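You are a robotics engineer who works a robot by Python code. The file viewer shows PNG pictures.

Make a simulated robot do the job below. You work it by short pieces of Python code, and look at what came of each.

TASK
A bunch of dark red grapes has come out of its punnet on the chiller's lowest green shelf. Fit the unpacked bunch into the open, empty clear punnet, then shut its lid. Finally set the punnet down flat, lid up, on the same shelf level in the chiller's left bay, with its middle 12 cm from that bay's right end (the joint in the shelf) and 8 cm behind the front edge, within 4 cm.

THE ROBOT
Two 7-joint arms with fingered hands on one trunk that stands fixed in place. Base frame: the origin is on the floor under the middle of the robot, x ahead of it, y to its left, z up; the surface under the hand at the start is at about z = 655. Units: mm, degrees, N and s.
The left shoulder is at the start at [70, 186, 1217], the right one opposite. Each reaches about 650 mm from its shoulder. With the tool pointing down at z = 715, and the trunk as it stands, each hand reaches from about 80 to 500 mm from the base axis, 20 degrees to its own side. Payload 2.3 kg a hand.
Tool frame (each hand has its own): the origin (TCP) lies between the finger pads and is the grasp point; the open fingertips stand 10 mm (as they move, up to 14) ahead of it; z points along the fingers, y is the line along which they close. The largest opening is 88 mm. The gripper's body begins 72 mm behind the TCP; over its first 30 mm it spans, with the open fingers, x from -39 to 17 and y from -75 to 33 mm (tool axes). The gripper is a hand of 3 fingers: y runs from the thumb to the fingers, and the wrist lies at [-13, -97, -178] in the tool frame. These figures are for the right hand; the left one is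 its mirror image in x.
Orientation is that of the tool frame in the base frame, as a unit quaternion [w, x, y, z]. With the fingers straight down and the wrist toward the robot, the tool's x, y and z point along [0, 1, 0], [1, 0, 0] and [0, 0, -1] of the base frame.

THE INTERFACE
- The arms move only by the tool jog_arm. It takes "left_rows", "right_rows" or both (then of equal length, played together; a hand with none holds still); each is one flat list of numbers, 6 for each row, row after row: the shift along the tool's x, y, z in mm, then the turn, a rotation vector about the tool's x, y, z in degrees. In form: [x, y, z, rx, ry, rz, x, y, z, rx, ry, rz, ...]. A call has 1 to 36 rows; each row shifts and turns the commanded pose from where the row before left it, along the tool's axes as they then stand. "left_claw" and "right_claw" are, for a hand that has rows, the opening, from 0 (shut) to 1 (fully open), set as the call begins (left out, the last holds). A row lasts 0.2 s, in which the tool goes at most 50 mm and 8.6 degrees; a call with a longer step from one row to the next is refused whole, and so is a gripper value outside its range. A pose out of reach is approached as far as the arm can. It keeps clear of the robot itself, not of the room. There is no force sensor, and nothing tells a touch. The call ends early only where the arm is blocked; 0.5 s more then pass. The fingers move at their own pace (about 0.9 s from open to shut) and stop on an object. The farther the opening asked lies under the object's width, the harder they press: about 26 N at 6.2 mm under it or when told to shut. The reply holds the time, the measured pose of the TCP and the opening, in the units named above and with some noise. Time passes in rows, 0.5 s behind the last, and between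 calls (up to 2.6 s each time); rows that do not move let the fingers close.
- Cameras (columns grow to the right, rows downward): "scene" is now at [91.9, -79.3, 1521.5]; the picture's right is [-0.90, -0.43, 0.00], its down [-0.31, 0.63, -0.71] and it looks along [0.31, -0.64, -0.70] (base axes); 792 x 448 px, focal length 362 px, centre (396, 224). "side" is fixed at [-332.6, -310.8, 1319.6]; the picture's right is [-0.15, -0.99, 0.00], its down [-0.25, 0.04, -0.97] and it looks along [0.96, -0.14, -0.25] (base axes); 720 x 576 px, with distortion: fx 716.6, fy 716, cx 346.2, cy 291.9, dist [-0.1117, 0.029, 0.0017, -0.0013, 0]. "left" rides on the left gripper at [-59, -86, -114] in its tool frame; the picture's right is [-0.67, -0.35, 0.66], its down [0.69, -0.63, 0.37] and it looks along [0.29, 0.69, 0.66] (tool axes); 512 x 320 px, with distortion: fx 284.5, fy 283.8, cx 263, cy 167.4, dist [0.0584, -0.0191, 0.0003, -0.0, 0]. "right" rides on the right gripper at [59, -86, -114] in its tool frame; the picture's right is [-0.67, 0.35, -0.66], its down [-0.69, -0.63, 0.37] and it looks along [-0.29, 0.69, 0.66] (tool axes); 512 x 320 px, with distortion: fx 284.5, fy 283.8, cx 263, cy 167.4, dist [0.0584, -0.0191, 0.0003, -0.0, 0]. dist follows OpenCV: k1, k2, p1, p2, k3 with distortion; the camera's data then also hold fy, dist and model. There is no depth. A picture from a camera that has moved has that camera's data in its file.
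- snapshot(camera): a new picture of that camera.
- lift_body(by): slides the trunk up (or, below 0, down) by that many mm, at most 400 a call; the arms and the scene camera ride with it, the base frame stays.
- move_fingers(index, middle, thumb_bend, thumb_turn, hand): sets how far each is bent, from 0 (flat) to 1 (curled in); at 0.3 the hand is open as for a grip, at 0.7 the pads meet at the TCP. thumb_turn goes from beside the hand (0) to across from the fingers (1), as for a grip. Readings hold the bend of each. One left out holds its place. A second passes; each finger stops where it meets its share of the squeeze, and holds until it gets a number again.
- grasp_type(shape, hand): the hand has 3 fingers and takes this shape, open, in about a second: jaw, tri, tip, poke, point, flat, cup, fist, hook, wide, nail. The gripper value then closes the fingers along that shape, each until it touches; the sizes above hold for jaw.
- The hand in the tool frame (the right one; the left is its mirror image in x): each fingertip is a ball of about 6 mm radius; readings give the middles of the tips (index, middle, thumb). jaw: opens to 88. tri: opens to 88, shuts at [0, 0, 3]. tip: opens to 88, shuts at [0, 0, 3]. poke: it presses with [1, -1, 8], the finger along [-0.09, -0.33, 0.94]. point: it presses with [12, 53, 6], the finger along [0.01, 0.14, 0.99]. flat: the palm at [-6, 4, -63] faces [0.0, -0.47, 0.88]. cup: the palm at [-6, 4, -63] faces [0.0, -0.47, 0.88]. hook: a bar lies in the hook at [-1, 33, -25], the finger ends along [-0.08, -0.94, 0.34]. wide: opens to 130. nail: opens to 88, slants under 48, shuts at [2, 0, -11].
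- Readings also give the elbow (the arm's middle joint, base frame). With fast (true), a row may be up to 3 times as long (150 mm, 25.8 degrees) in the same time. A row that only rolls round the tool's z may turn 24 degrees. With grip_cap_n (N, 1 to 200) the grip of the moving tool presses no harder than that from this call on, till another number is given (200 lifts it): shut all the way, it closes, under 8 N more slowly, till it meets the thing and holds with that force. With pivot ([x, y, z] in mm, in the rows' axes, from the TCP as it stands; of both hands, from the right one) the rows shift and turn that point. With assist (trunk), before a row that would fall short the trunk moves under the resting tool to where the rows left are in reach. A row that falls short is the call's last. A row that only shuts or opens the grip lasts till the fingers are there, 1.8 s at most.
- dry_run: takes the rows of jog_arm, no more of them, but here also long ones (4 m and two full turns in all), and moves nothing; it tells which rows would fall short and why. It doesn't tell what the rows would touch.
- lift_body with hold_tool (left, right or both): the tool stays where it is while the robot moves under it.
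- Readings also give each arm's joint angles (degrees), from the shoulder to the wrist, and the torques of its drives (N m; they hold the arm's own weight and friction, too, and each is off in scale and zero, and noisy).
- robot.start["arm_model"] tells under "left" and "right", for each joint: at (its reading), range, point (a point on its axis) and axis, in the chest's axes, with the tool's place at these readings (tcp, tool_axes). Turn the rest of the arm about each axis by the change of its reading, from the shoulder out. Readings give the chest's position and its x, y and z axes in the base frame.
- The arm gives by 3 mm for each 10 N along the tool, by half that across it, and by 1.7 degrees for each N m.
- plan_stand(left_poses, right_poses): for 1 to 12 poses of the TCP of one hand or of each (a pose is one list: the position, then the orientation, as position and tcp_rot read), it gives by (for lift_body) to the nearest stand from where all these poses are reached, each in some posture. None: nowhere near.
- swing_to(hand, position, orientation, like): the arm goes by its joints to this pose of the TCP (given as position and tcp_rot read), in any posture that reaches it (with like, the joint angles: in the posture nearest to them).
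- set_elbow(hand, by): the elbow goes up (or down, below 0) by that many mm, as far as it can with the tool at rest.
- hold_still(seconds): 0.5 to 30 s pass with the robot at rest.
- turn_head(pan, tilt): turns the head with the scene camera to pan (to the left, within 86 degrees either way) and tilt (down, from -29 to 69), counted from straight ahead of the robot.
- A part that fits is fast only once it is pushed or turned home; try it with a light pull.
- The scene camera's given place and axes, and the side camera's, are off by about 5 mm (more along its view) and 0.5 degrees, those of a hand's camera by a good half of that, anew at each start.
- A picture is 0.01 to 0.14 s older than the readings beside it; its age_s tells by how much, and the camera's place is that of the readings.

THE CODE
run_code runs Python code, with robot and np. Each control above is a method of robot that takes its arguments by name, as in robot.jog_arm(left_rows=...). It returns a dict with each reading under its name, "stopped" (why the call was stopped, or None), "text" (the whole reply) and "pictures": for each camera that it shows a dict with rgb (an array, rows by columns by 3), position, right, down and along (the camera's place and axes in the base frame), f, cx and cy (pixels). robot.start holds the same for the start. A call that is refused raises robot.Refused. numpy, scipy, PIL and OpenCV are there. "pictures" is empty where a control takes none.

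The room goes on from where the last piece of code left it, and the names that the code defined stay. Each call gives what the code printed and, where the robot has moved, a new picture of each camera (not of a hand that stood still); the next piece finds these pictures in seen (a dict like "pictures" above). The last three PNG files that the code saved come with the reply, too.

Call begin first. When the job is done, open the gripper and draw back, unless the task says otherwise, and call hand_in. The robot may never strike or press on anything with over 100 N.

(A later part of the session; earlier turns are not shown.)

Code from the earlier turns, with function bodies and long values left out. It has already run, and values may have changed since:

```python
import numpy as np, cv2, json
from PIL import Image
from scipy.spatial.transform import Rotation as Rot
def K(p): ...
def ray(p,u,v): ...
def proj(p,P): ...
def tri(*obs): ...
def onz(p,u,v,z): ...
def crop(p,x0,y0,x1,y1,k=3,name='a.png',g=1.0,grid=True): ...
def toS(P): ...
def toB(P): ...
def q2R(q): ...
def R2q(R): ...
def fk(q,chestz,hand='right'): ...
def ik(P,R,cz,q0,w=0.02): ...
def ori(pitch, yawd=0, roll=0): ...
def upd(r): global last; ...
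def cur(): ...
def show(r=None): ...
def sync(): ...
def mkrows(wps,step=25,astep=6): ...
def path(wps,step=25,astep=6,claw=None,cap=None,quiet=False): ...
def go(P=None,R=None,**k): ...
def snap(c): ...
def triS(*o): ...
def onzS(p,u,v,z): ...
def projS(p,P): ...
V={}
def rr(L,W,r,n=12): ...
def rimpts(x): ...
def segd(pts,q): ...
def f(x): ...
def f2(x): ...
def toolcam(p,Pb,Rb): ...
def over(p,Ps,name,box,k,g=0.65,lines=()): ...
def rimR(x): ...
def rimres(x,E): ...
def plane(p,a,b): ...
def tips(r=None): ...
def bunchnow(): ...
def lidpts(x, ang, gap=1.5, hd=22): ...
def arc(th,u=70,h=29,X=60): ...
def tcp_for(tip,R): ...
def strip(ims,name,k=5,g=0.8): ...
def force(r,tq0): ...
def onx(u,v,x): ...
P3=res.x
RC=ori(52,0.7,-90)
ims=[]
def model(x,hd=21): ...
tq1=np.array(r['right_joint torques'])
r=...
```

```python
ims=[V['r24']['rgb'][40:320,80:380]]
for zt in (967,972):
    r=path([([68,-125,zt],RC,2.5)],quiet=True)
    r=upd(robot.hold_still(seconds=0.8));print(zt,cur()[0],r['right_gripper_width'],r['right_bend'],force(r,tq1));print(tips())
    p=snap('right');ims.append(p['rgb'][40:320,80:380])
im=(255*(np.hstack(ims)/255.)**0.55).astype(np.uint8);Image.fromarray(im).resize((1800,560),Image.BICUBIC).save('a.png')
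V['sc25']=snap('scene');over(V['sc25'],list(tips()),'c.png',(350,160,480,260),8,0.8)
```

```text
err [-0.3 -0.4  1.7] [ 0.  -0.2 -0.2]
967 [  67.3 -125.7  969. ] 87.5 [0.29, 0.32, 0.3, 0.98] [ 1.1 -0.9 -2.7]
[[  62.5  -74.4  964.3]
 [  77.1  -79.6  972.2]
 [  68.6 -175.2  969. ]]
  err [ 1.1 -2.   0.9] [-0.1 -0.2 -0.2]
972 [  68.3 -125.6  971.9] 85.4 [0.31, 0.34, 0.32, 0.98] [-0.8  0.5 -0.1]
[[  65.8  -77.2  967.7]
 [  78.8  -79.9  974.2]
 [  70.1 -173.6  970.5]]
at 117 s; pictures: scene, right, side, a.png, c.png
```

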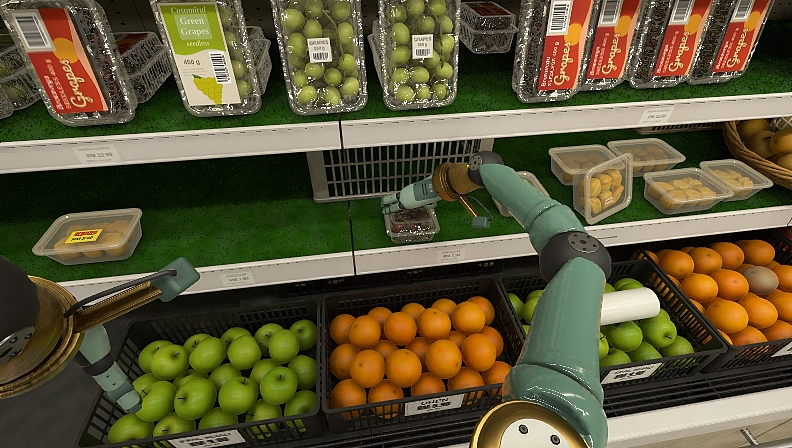

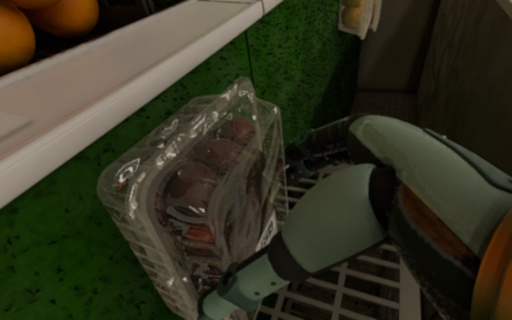

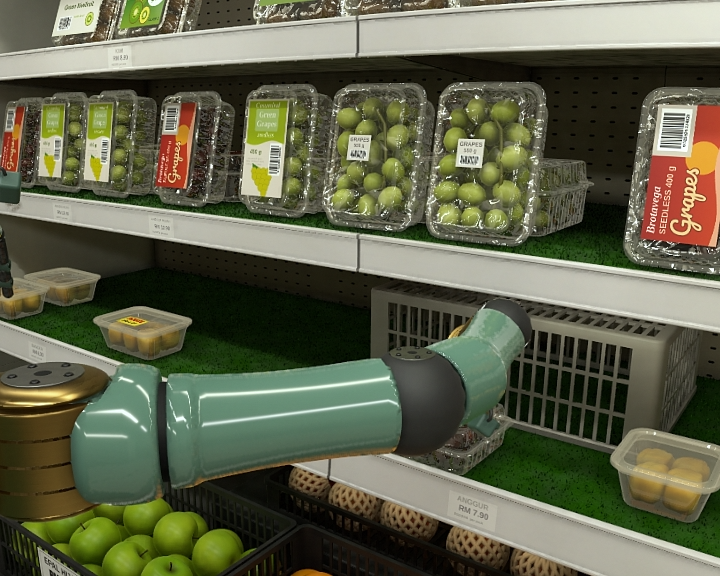

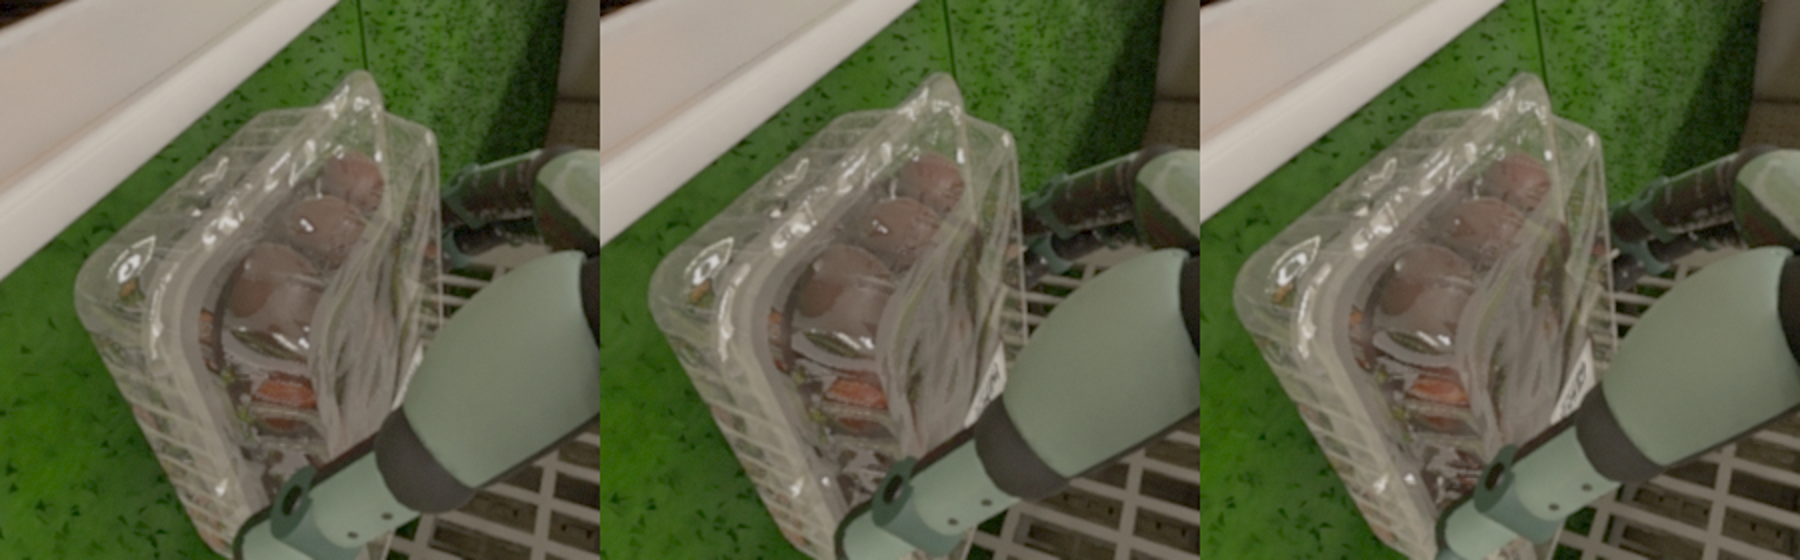

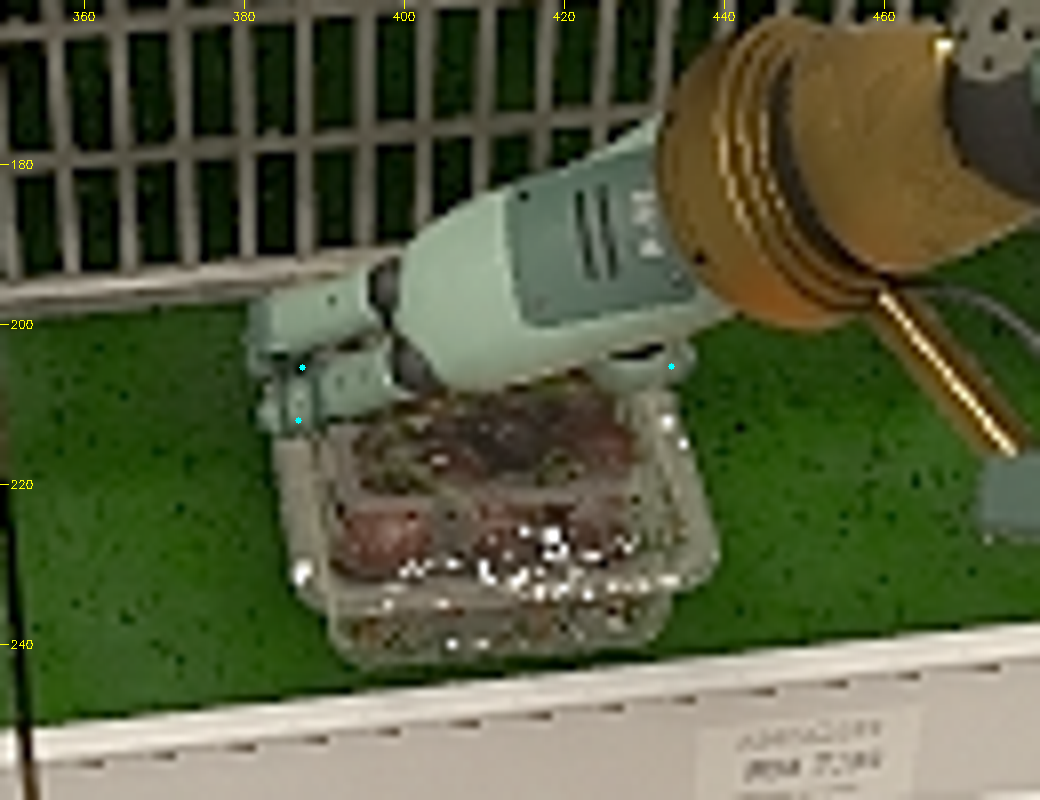

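```python
r=path([([68,-125,967],RC,2.5)],quiet=True)
r=upd(robot.jog_arm(right_rows=[0]*6,right_claw=1.0));show()
RC2=ori(58,0.7,-90)
r=path([([68,-124,967],RC2,3)],astep=2,quiet=True)
r=upd(robot.hold_still(seconds=0.5));tq1=np.array(r['right_joint torques'])
r=path([([68,-123.5,952.5],RC2,3)]);print(force(r,tq1))
r=upd(robot.jog_arm(right_rows=[0]*6,right_claw=0,grip_cap_n=18));show();print(tips(),force(r,tq1))
for i in range(4):
    r=upd(robot.hold_still(seconds=1));print(r['right_gripper_width'],r['right_bend'],force(r,tq1),cur()[0])
print(tips())
V['r26']=snap('right');V['sc26']=snap('scene')
over(V['r26'],list(tips()),'a.png',(80,40,380,320),3,0.55,lines=model(P3))
over(V['sc26'],list(tips()),'c.png',(350,130,500,260),7,0.8)
```

```text
err [ 0.2 -1.3  3.4] [ 0.1 -0.3 -0.3]
t 120.0 stop None S [  69.5 -126.3  965.8] z [0.62, 0.0, -0.79] y [-0.01, 1.0, -0.0] w 129.8 bend [0.13, 0.15, 0.0, 1.0]
  q [86.3, 87.7, 90.0, 56.4, -49.9, -48.7, -105.1] tq [2.3, -0.05, 2.93, -0.58, 0.21, 0.24, -0.04] elbow [-245.6 -256.1 1128.6] cz 1131.3
  err [ 0.9 -1.8  0.6] [ 0.3  0.  -0.4]
t 123.8 stop None S [  69.  -125.   953.4] z [0.53, 0.01, -0.85] y [-0.01, 1.0, 0.0] w 129.8 bend [0.13, 0.15, 0.0, 1.0]
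  q [85.8, 81.6, 89.3, 44.9, -47.1, -56.1, -106.3] tq [2.32, 0.51, 2.38, -0.52, 0.26, 0.26, -0.01] elbow [-235.3 -233.6 1123.5] cz 1131.3
  err [ 1.  -1.5  0.9] [ 0.3 -0.1 -0.4]
[-0.3 -0.5  0.5]
t 125.7 stop None S [  67.4 -124.9  955.9] z [0.53, 0.01, -0.85] y [-0.01, 1.0, 0.01] w 98.6 bend [0.31, 0.31, 0.01, 1.0]
  q [86.0, 81.5, 89.4, 44.6, -47.0, -56.4, -106.3] tq [0.99, 0.52, 0.52, -1.05, -0.34, -0.35, -0.01] elbow [-230.1 -233.2 1127.3] cz 1130.2
[[  64.1  -73.5  952.7]
 [  76.4  -75.9  959.9]
 [  66.3 -183.9  957.9]] [-0.3 -1.2 -4.3]
93.9 [0.3, 0.32, 0.1, 0.98] [-0.2 -1.5 -6.8] [  66.9 -124.   957.9]
95.1 [0.31, 0.32, 0.07, 0.97] [-1.3 -1.7 -6.9] [  66.9 -123.8  958.1]
94.9 [0.31, 0.32, 0.06, 0.97] [ 0.  -1.6 -7.1] [  66.8 -123.7  958.1]
94.9 [0.31, 0.32, 0.06, 0.97] [-0.1 -1.7 -6.9] [  66.8 -123.7  958.1]
[[  63.4  -73.6  955.6]
 [  76.9  -76.9  960.7]
 [  66.3 -180.   958.9]]
at 130 s; pictures: scene, right, side, a.png, c.png
```

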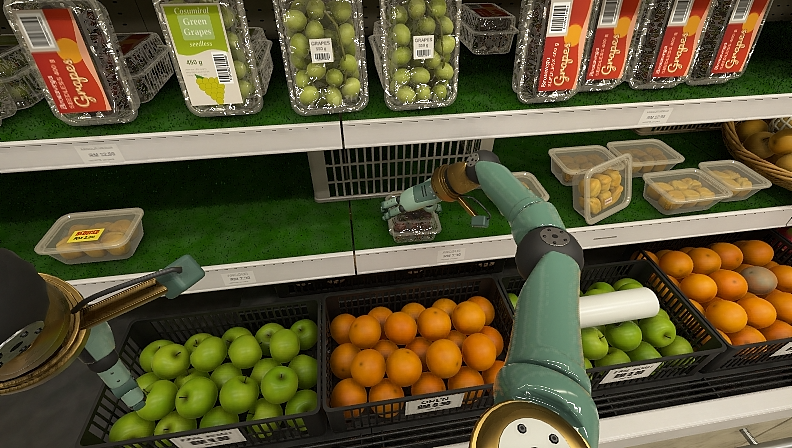

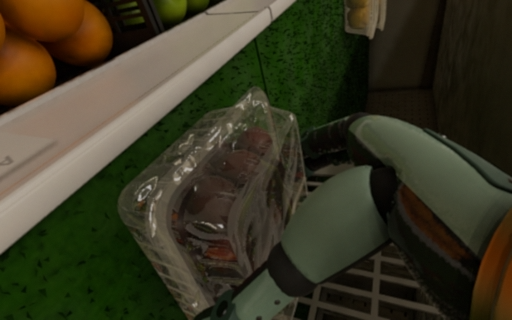

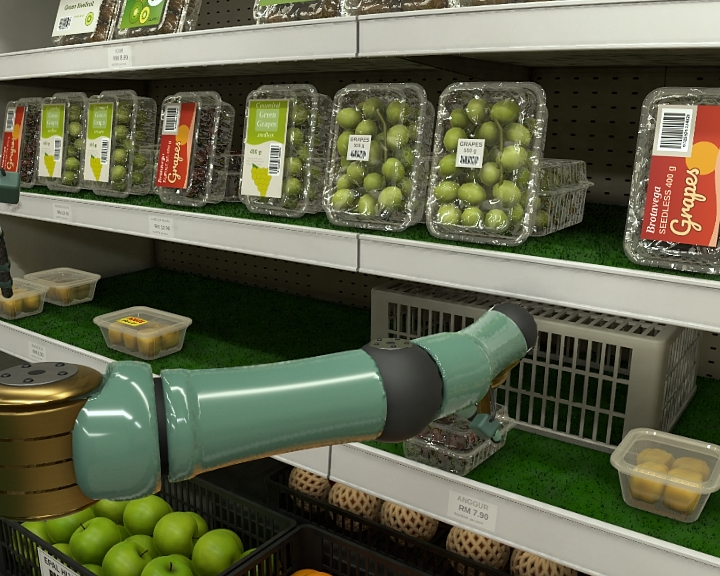

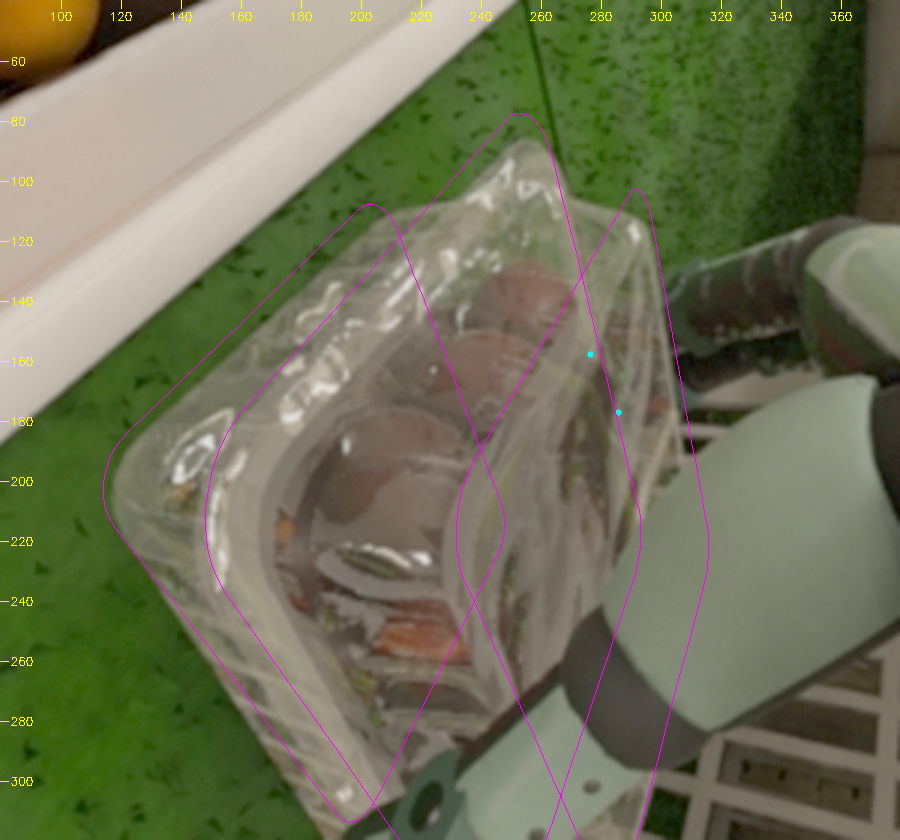

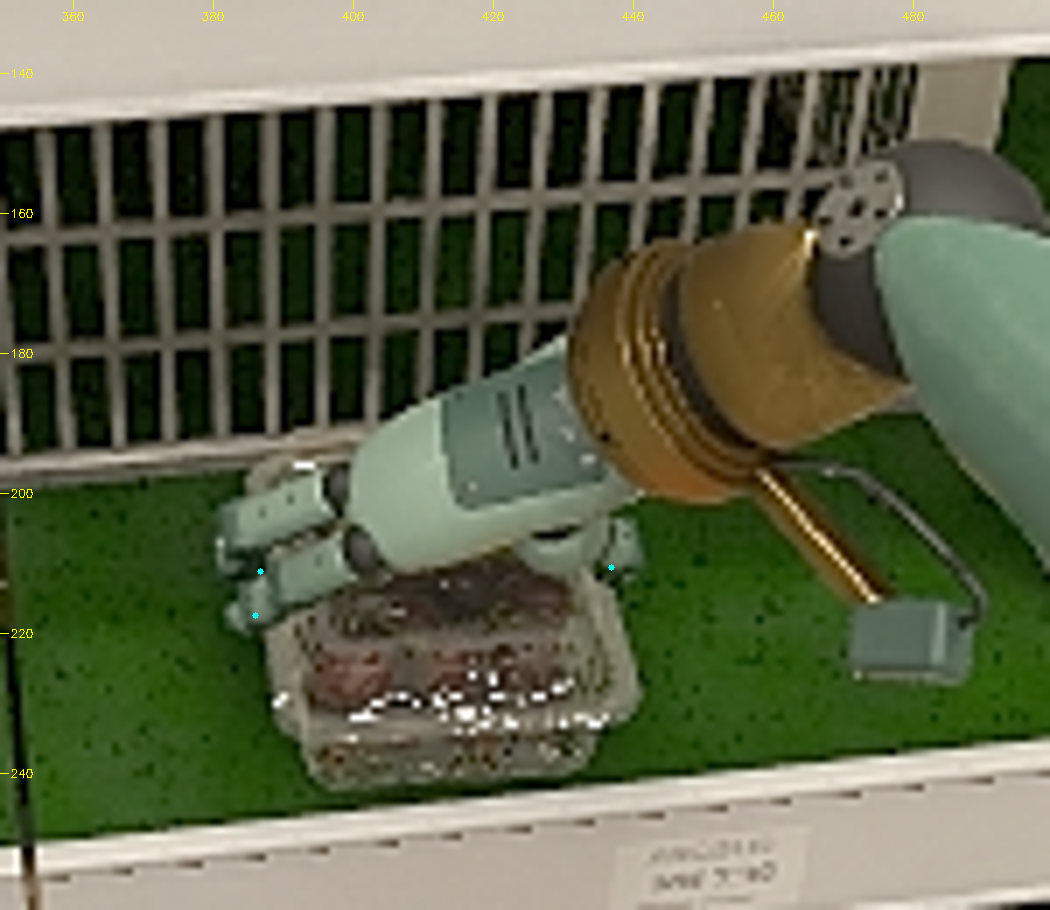

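```python
ims=[V['r26']['rgb'][40:320,80:380]];sims=[]
for zt in (957,961,965):
    r=path([([68,-123.5,zt],RC2,2.5)],quiet=True)
    r=upd(robot.hold_still(seconds=0.8));print(zt,cur()[0],r['right_gripper_width'],r['right_bend'],force(r,tq1));print(tips())
    p=snap('right');ims.append(p['rgb'][40:320,80:380]);sims.append(snap('side')['rgb'][380:490,380:530])
strip(ims,'a.png',2,0.55);strip(sims,'b.png',4)
V['sc27']=snap('scene');over(V['sc27'],list(tips()),'c.png',(350,160,480,260),8,0.8)
```

```text
err [-0.5 -2.4  1.4] [ 0.1 -0.  -0.1]
957 [  67.3 -126.   958.5] 94.7 [0.32, 0.33, 0.06, 0.96] [-0.7 -1.7 -1.6]
[[  63.8  -77.2  954.3]
 [  78.5  -80.1  960.4]
 [  64.8 -183.9  960.3]]
  err [-0.3 -2.6 -0.3] [ 0.2  0.1 -0.4]
961 [  68.  -125.8  960.9] 93.0 [0.32, 0.34, 0.13, 0.96] [0.5 0.2 1.1]
[[  64.5  -77.6  956.3]
 [  77.6  -81.   962.5]
 [  65.7 -184.1  962. ]]
  err [ 0.2 -1.4 -0.8] [ 0.2  0.1 -0.4]
965 [  68.2 -125.1  964.3] 92.9 [0.33, 0.35, 0.15, 0.96] [1.5 0.6 1.1]
[[  64.3  -77.4  960.2]
 [  78.8  -80.3  965.1]
 [  66.9 -182.4  965.6]]
at 134 s; pictures: scene, right, side, a.png, b.png, c.png
```

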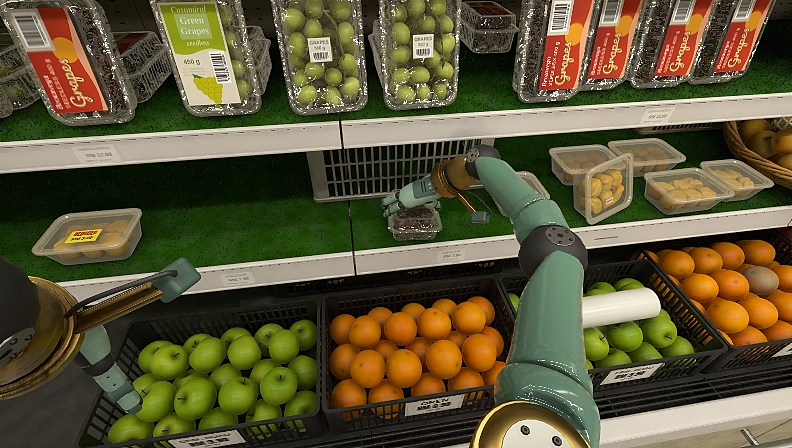

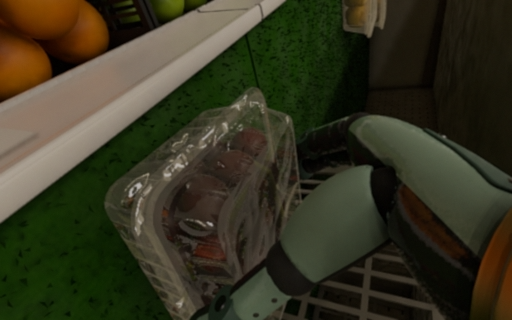

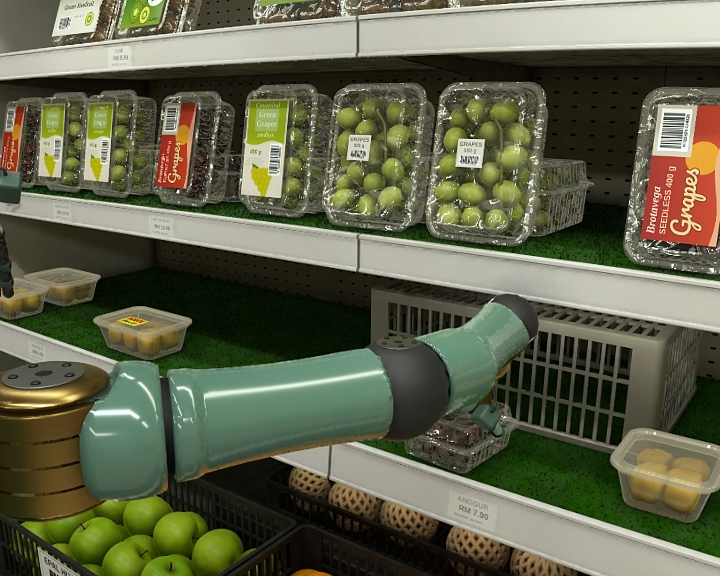

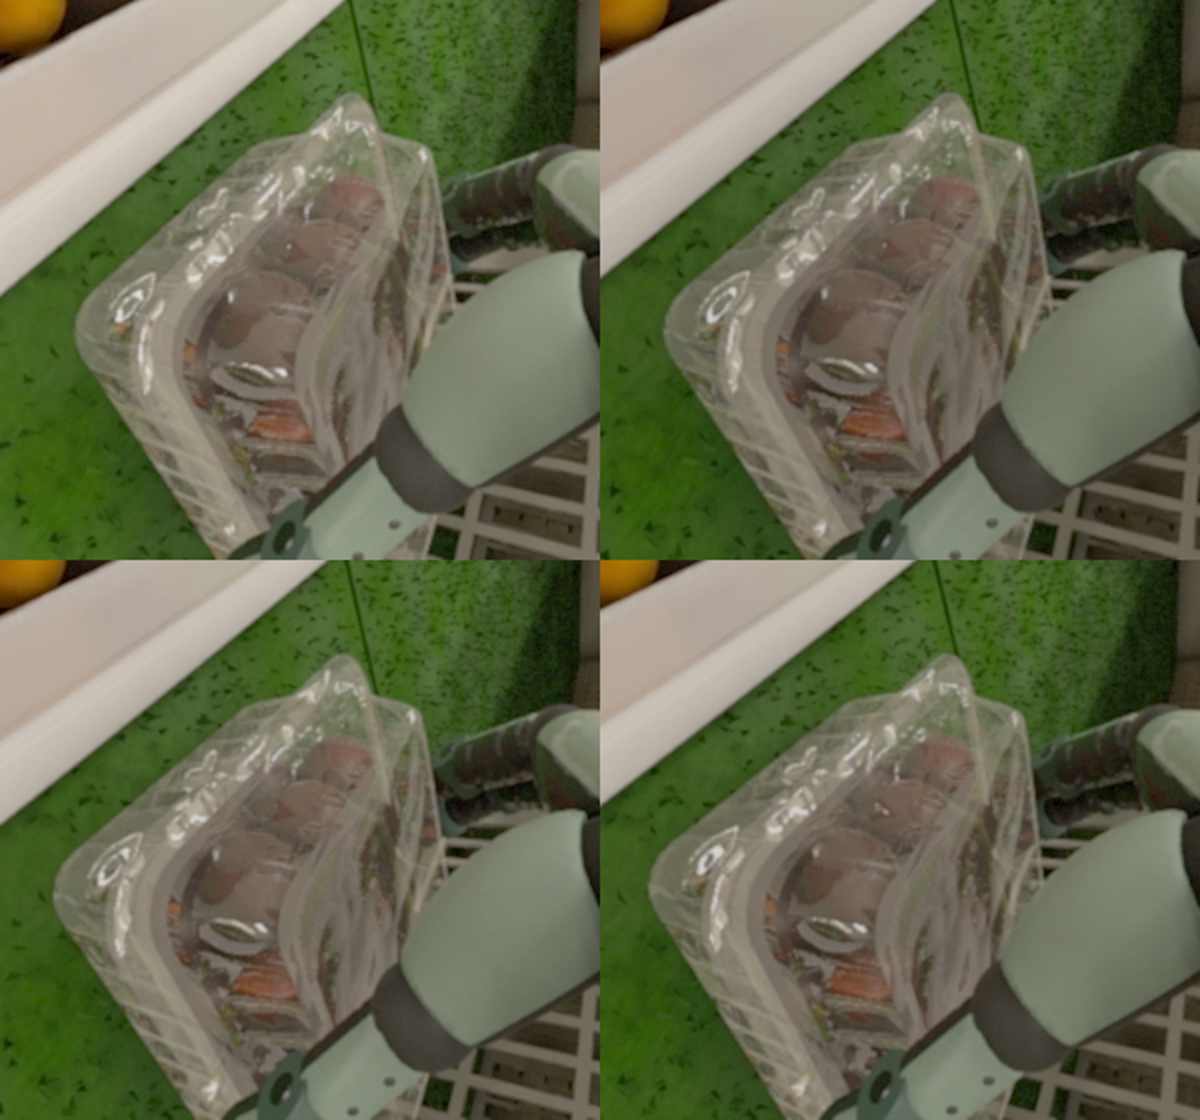

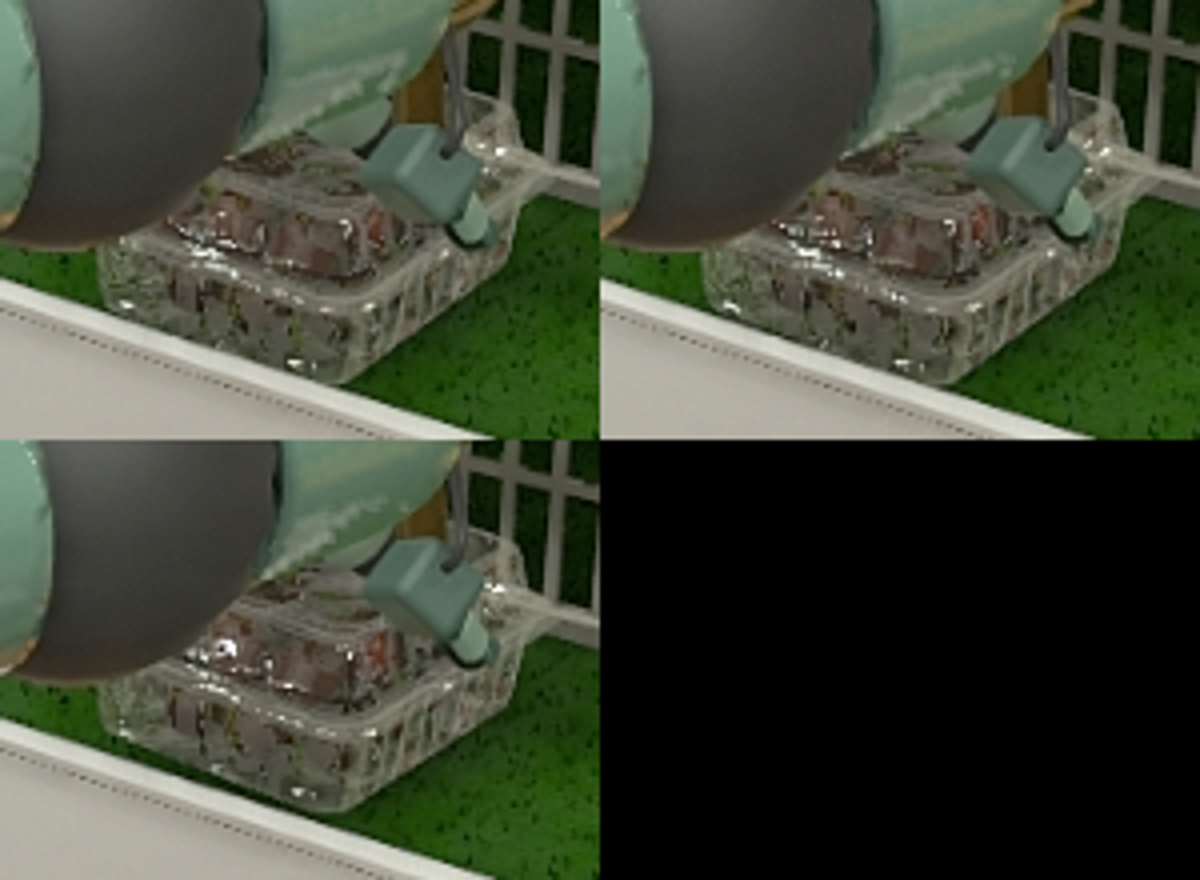

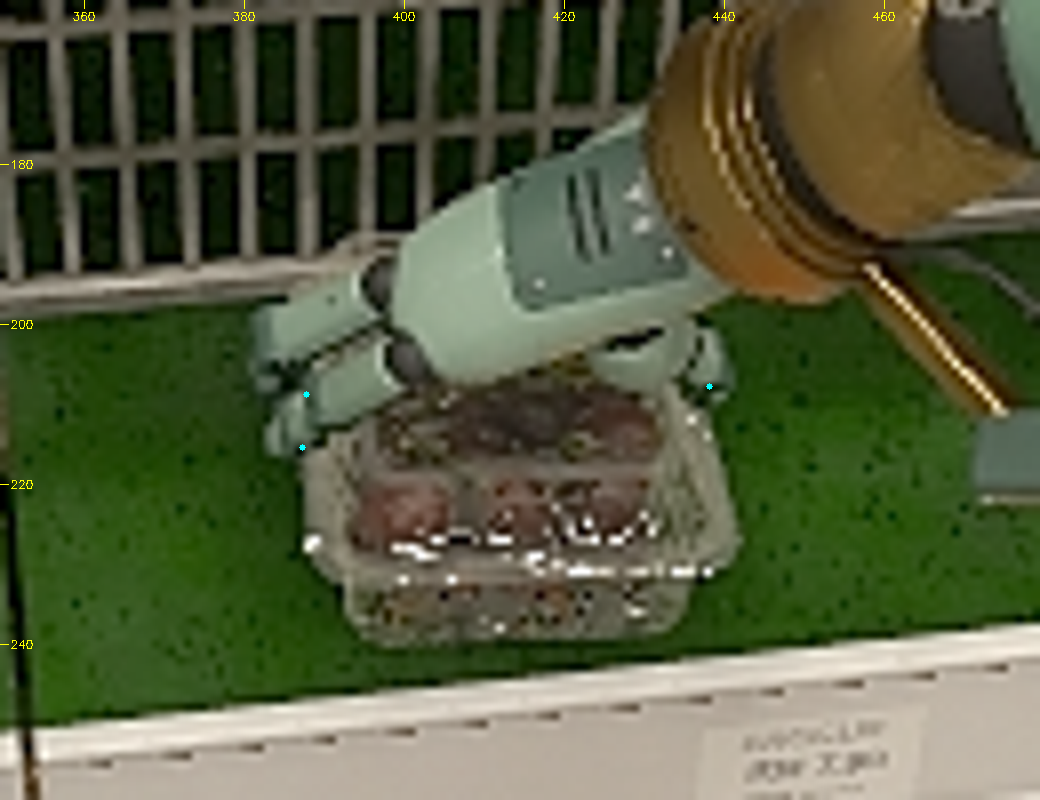

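```python
ims=[ims[-1]]
r=path([([68,-123.5,969],RC2,2)],quiet=True)
r=upd(robot.hold_still(seconds=1.5));show()
ims.append(snap('right')['rgb'][40:320,80:380]);strip(ims,'a.png',2,0.55)
crop(snap('side'),380,380,530,490,6,'b.png',0.8)
for yw in (0,-5,-10,-14):
    rows,_,_=mkrows([([76,119,969],ori(58,yw,-90)),([76,119,960],ori(58,yw,-90))])
    print(yw,robot.dry_run(right_rows=[float(x) for x in np.concatenate(rows)])['text'])
```

```text
err [ 1.5 -0.5  0.1] [ 0.3 -0.1 -0.4]
t 136.7 stop None S [  69.6 -123.9  969.5] z [0.53, 0.01, -0.85] y [-0.01, 1.0, 0.0] w 88.8 bend [0.33, 0.35, 0.13, 0.97]
  q [90.1, 81.7, 89.6, 45.3, -51.5, -58.6, -103.2] tq [2.78, -0.12, 3.03, -0.45, 0.36, 0.49, -0.03] elbow [-232.7 -231.2 1131.5] cz 1131.4
0 every row is in reach
right fingertips at the last pose, as now bent (base frame): [[626.0, -352.0, 955.0], [632.0, -365.0, 961.0], [553.0, -426.0, 962.0]]
-5 every row is in reach
right fingertips at the last pose, as now bent (base frame): [[629.0, -354.0, 955.0], [635.0, -368.0, 961.0], [550.0, -422.0, 962.0]]
-10 every row is in reach
right fingertips at the last pose, as now bent (base frame): [[632.0, -357.0, 955.0], [636.0, -372.0, 961.0], [548.0, -418.0, 962.0]]
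-14 every row is in reach
right fingertips at the last pose, as now bent (base frame): [[634.0, -360.0, 955.0], [637.0, -375.0, 961.0], [546.0, -414.0, 962.0]]
at 137 s; pictures: scene, right, side, a.png, b.png
```

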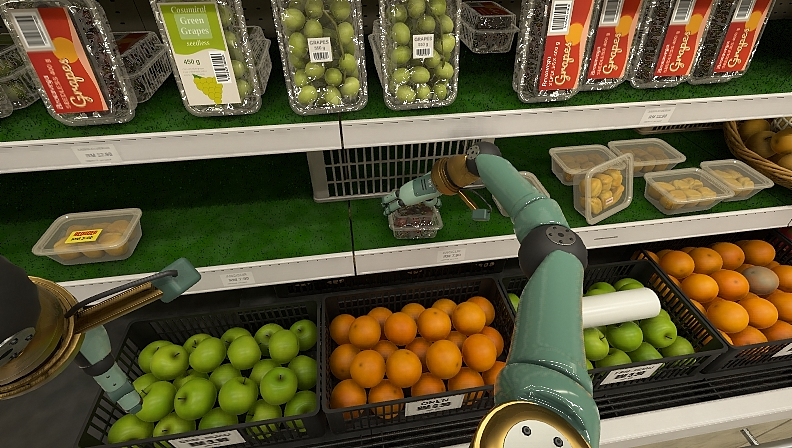

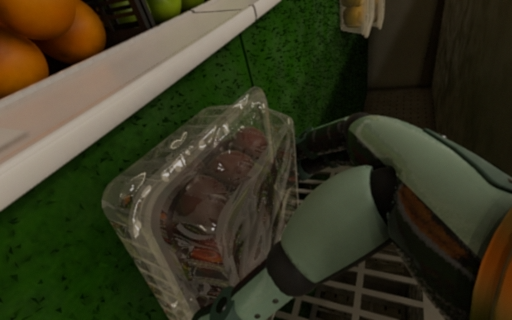

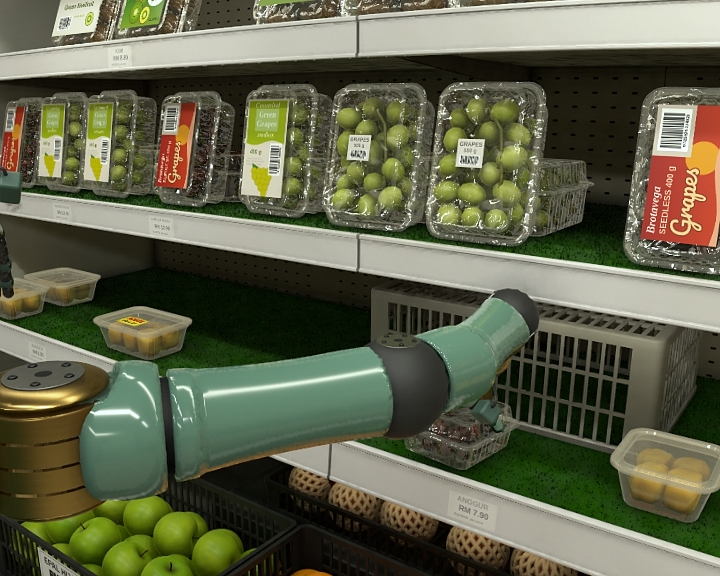

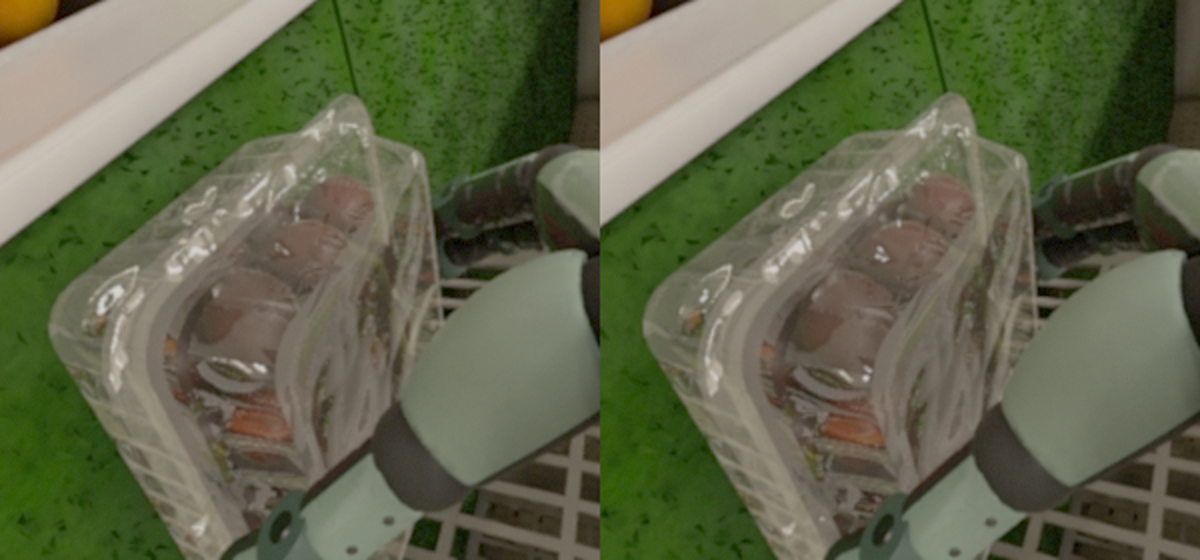

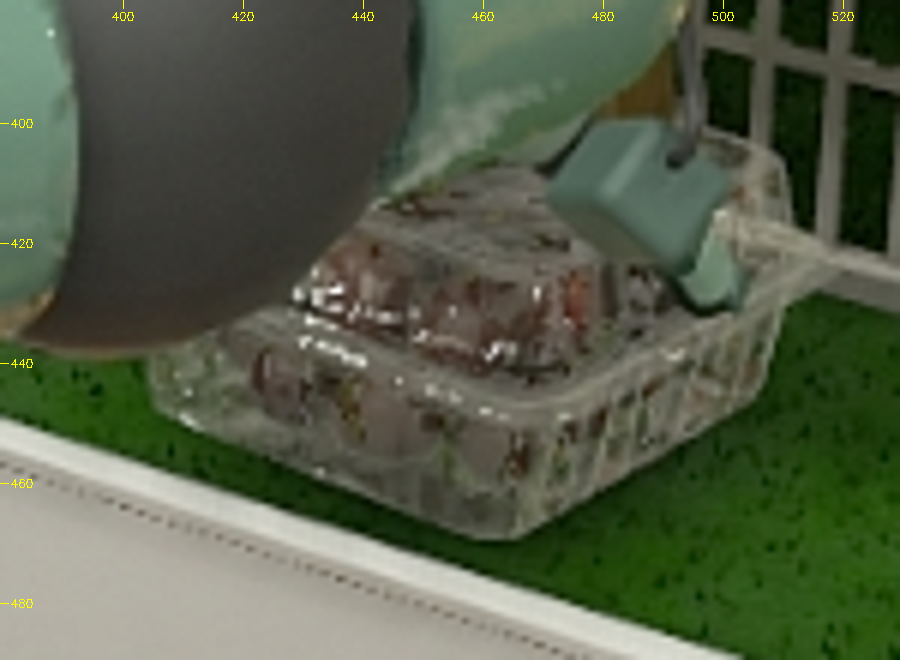

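```python
ims=[ims[-1]]
r=path([([68.5,-115,969],RC2,4),([70,-60,969],ori(58,0,-90),9)])
ims.append(snap('right')['rgb'][40:320,80:380]);print(tips())
if r['right_gripper_width']>80:
    r=path([([73,15,969],ori(58,-1,-90),9)]);print(tips())
    ims.append(snap('right')['rgb'][40:320,80:380])
strip(ims,'a.png',2,0.55)
crop(snap('scene'),290,160,420,270,8,'c.png',0.8)
```

```text
t 139.0 stop None S [ 71.  -62.3 971.2] z [0.53, -0.0, -0.85] y [0.0, 1.0, 0.0] w 81.3 bend [0.38, 0.4, 0.35, 0.97]
  q [92.5, 76.4, 86.3, 52.6, -58.2, -50.9, -90.0] tq [2.51, -0.81, 1.93, 0.18, 0.26, 0.07, 0.09] elbow [-223.9 -215.4 1136. ] cz 1131.5
  err [ 1.  -2.3  2.2] [ 0.1  0.  -0.2]
[[  70.1  -20.9  966.1]
 [  81.9  -23.4  971.9]
 [  70.7 -117.5  971.7]]
t: 142.5
left_position: [394.3, -51.0, 1130.7]
left_tcp_rot: [-0.001, 0.707, 0.707, 0.001]
left_gripper_width: 87.5
left_shape: jaw
left_bend: [0.3, 0.3, 0.3, 0.97]
left_fingertips: [[-5.1, 48.6, 1.7], [9.0, 50.4, 4.1], [0.4, -50.6, 0.6]]
left_joint angles: [143.9, -1.5, 68.7, 81.0, 111.2, 72.3, -104.0]
left_joint torques: [4.9, 2.5, 2.14, -1.41, -0.34, -0.16, 0.11]
left_elbow: [210.7, 158.8, 1312.0]
right_position: [505.5, -468.0, 994.6]
right_tcp_rot: [0.254, 0.387, 0.875, -0.143]
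right_gripper_width: 80.8
right_shape: wide
right_bend: [0.4, 0.41, 0.14, 1.0]
right_fingertips: [[5.2, 38.3, 5.6], [-8.8, 37.8, 1.9], [-10.6, -57.2, -2.8]]
right_joint angles: [100.8, 66.1, 78.4, 53.6, -70.1, -47.5, -72.6]
right_joint torques: [0.8, -3.64, 0.96, 1.57, 1.19, -0.45, 0.51]
right_elbow: [182.2, -383.7, 1147.6]
right joints allow a turn about the tool's z of: [20.0, -10.0]
trunk travel left (down, up): [-689.0, 151.0]
chest position: [-2.0, -3.8, 1130.7]
chest axes: [[1.0, 0.0004, 0.0025], [-0.0004, 1.0, 0.0037], [-0.0025, -0.0037, 1.0]]
head pan, tilt: [-54.0, 41.9]
stopped in row 9 (right hand): the arm was blocked; the commanded pose is now the measured one
t 142.5 stop stopped in row 9 (right hand): the arm was blocked; the commanded pose is now the measured one S [ 73.9  -2.9 994.6] z [0.55, -0.07, -0.83] y [0.05, 1.0, -0.05] w 80.8 bend [0.4, 0.41, 0.14, 1.0]
  q [100.8, 66.1, 78.4, 53.6, -70.1, -47.5, -72.6] tq [0.8, -3.64, 0.96, 1.57, 1.19, -0.45, 0.51] elbow [-211.9 -175.9 1147.6] cz 1130.7
[[  74.6   35.   985. ]
 [  84.2   34.6  995.9]
 [  78.4  -59.8 1005.9]]
at 143 s; pictures: scene, right, side, a.png, c.png
```

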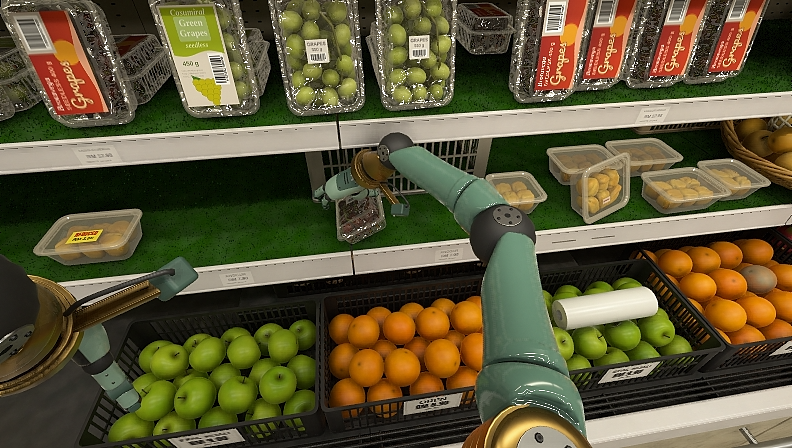

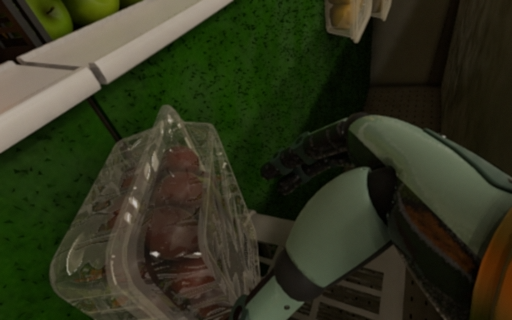

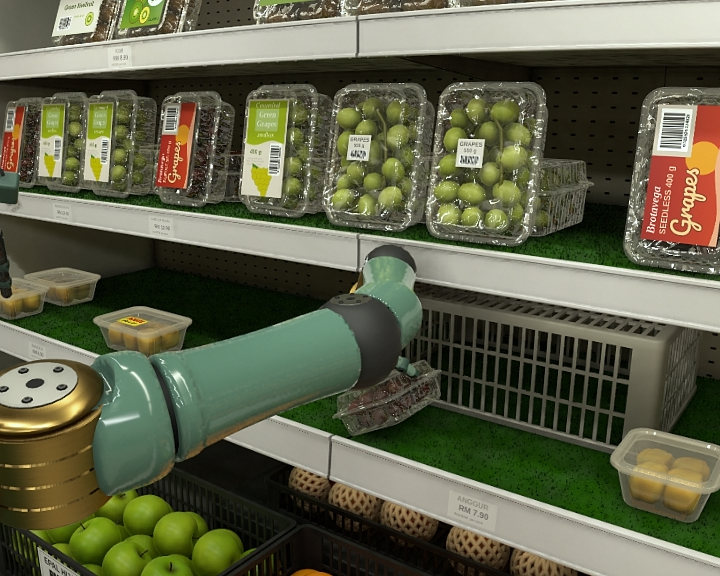

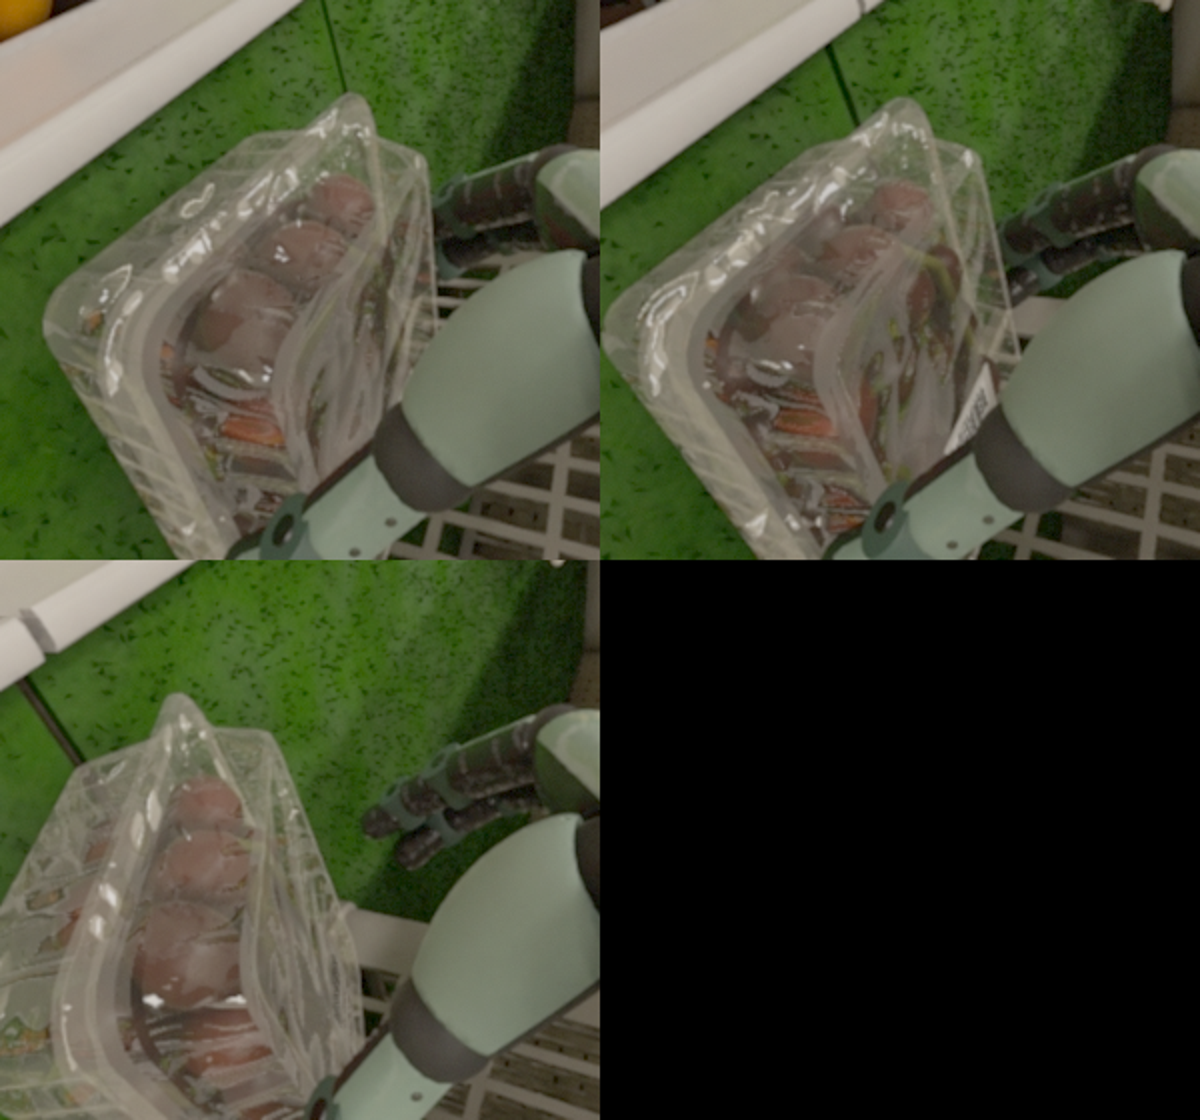

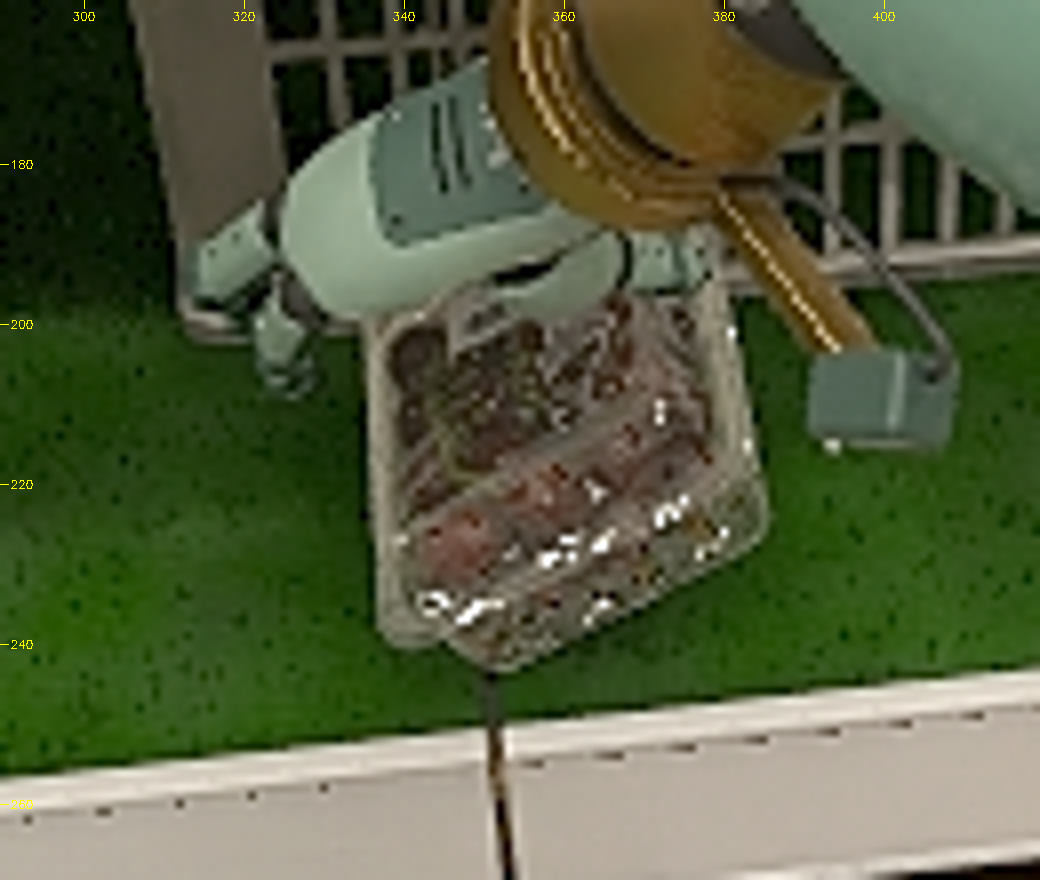

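```python
r=upd(robot.hold_still(seconds=0.5));show();print(tips(),r['right_fingertips'],force(r,np.array([2.6,-0.1,2.8,-0.45,0.3,0.35,0])))
V['r28']=snap('right');V['s28']=snap('side');V['sc28']=snap('scene')
def tilted(x,ang,piv):
    R=Rot.from_euler('x',-ang,degrees=True).as_matrix();piv=np.array(piv,float)
    return [(m-piv)@R.T+piv for m in model(x)]
x=P3.copy();x[0]=72;x[1]=-42;x[3]=0;x[4]=0
L=tilted(x,26,[0,-3,925])
over(V['s28'],list(tips()),'a.png',(310,330,470,460),7,0.8,lines=L)
over(V['r28'],list(tips()),'b.png',(30,60,380,320),3,0.55,lines=L)
over(V['sc28'],list(tips()),'c.png',(290,160,420,270),8,0.8,lines=L)
```

```text
t 145.6 stop None S [ 74.1  -3.8 994.3] z [0.55, -0.07, -0.83] y [0.05, 1.0, -0.05] w 80.8 bend [0.4, 0.41, 0.18, 1.0]
  q [101.0, 66.4, 78.6, 53.7, -69.9, -47.9, -72.9] tq [0.79, -3.49, 1.16, 1.38, 1.15, -0.35, 0.47] elbow [-211.6 -178.5 1147.3] cz 1131.5
[[  74.7   34.   984.8]
 [  84.3   33.6  995.6]
 [  78.   -59.8 1004.8]] [[5.2, 38.3, 5.6], [-8.8, 37.8, 1.9], [-9.7, -56.2, -2.6]] [-0.5  7.  -6.8]
at 146 s; pictures: scene, side, a.png, b.png, c.png
```

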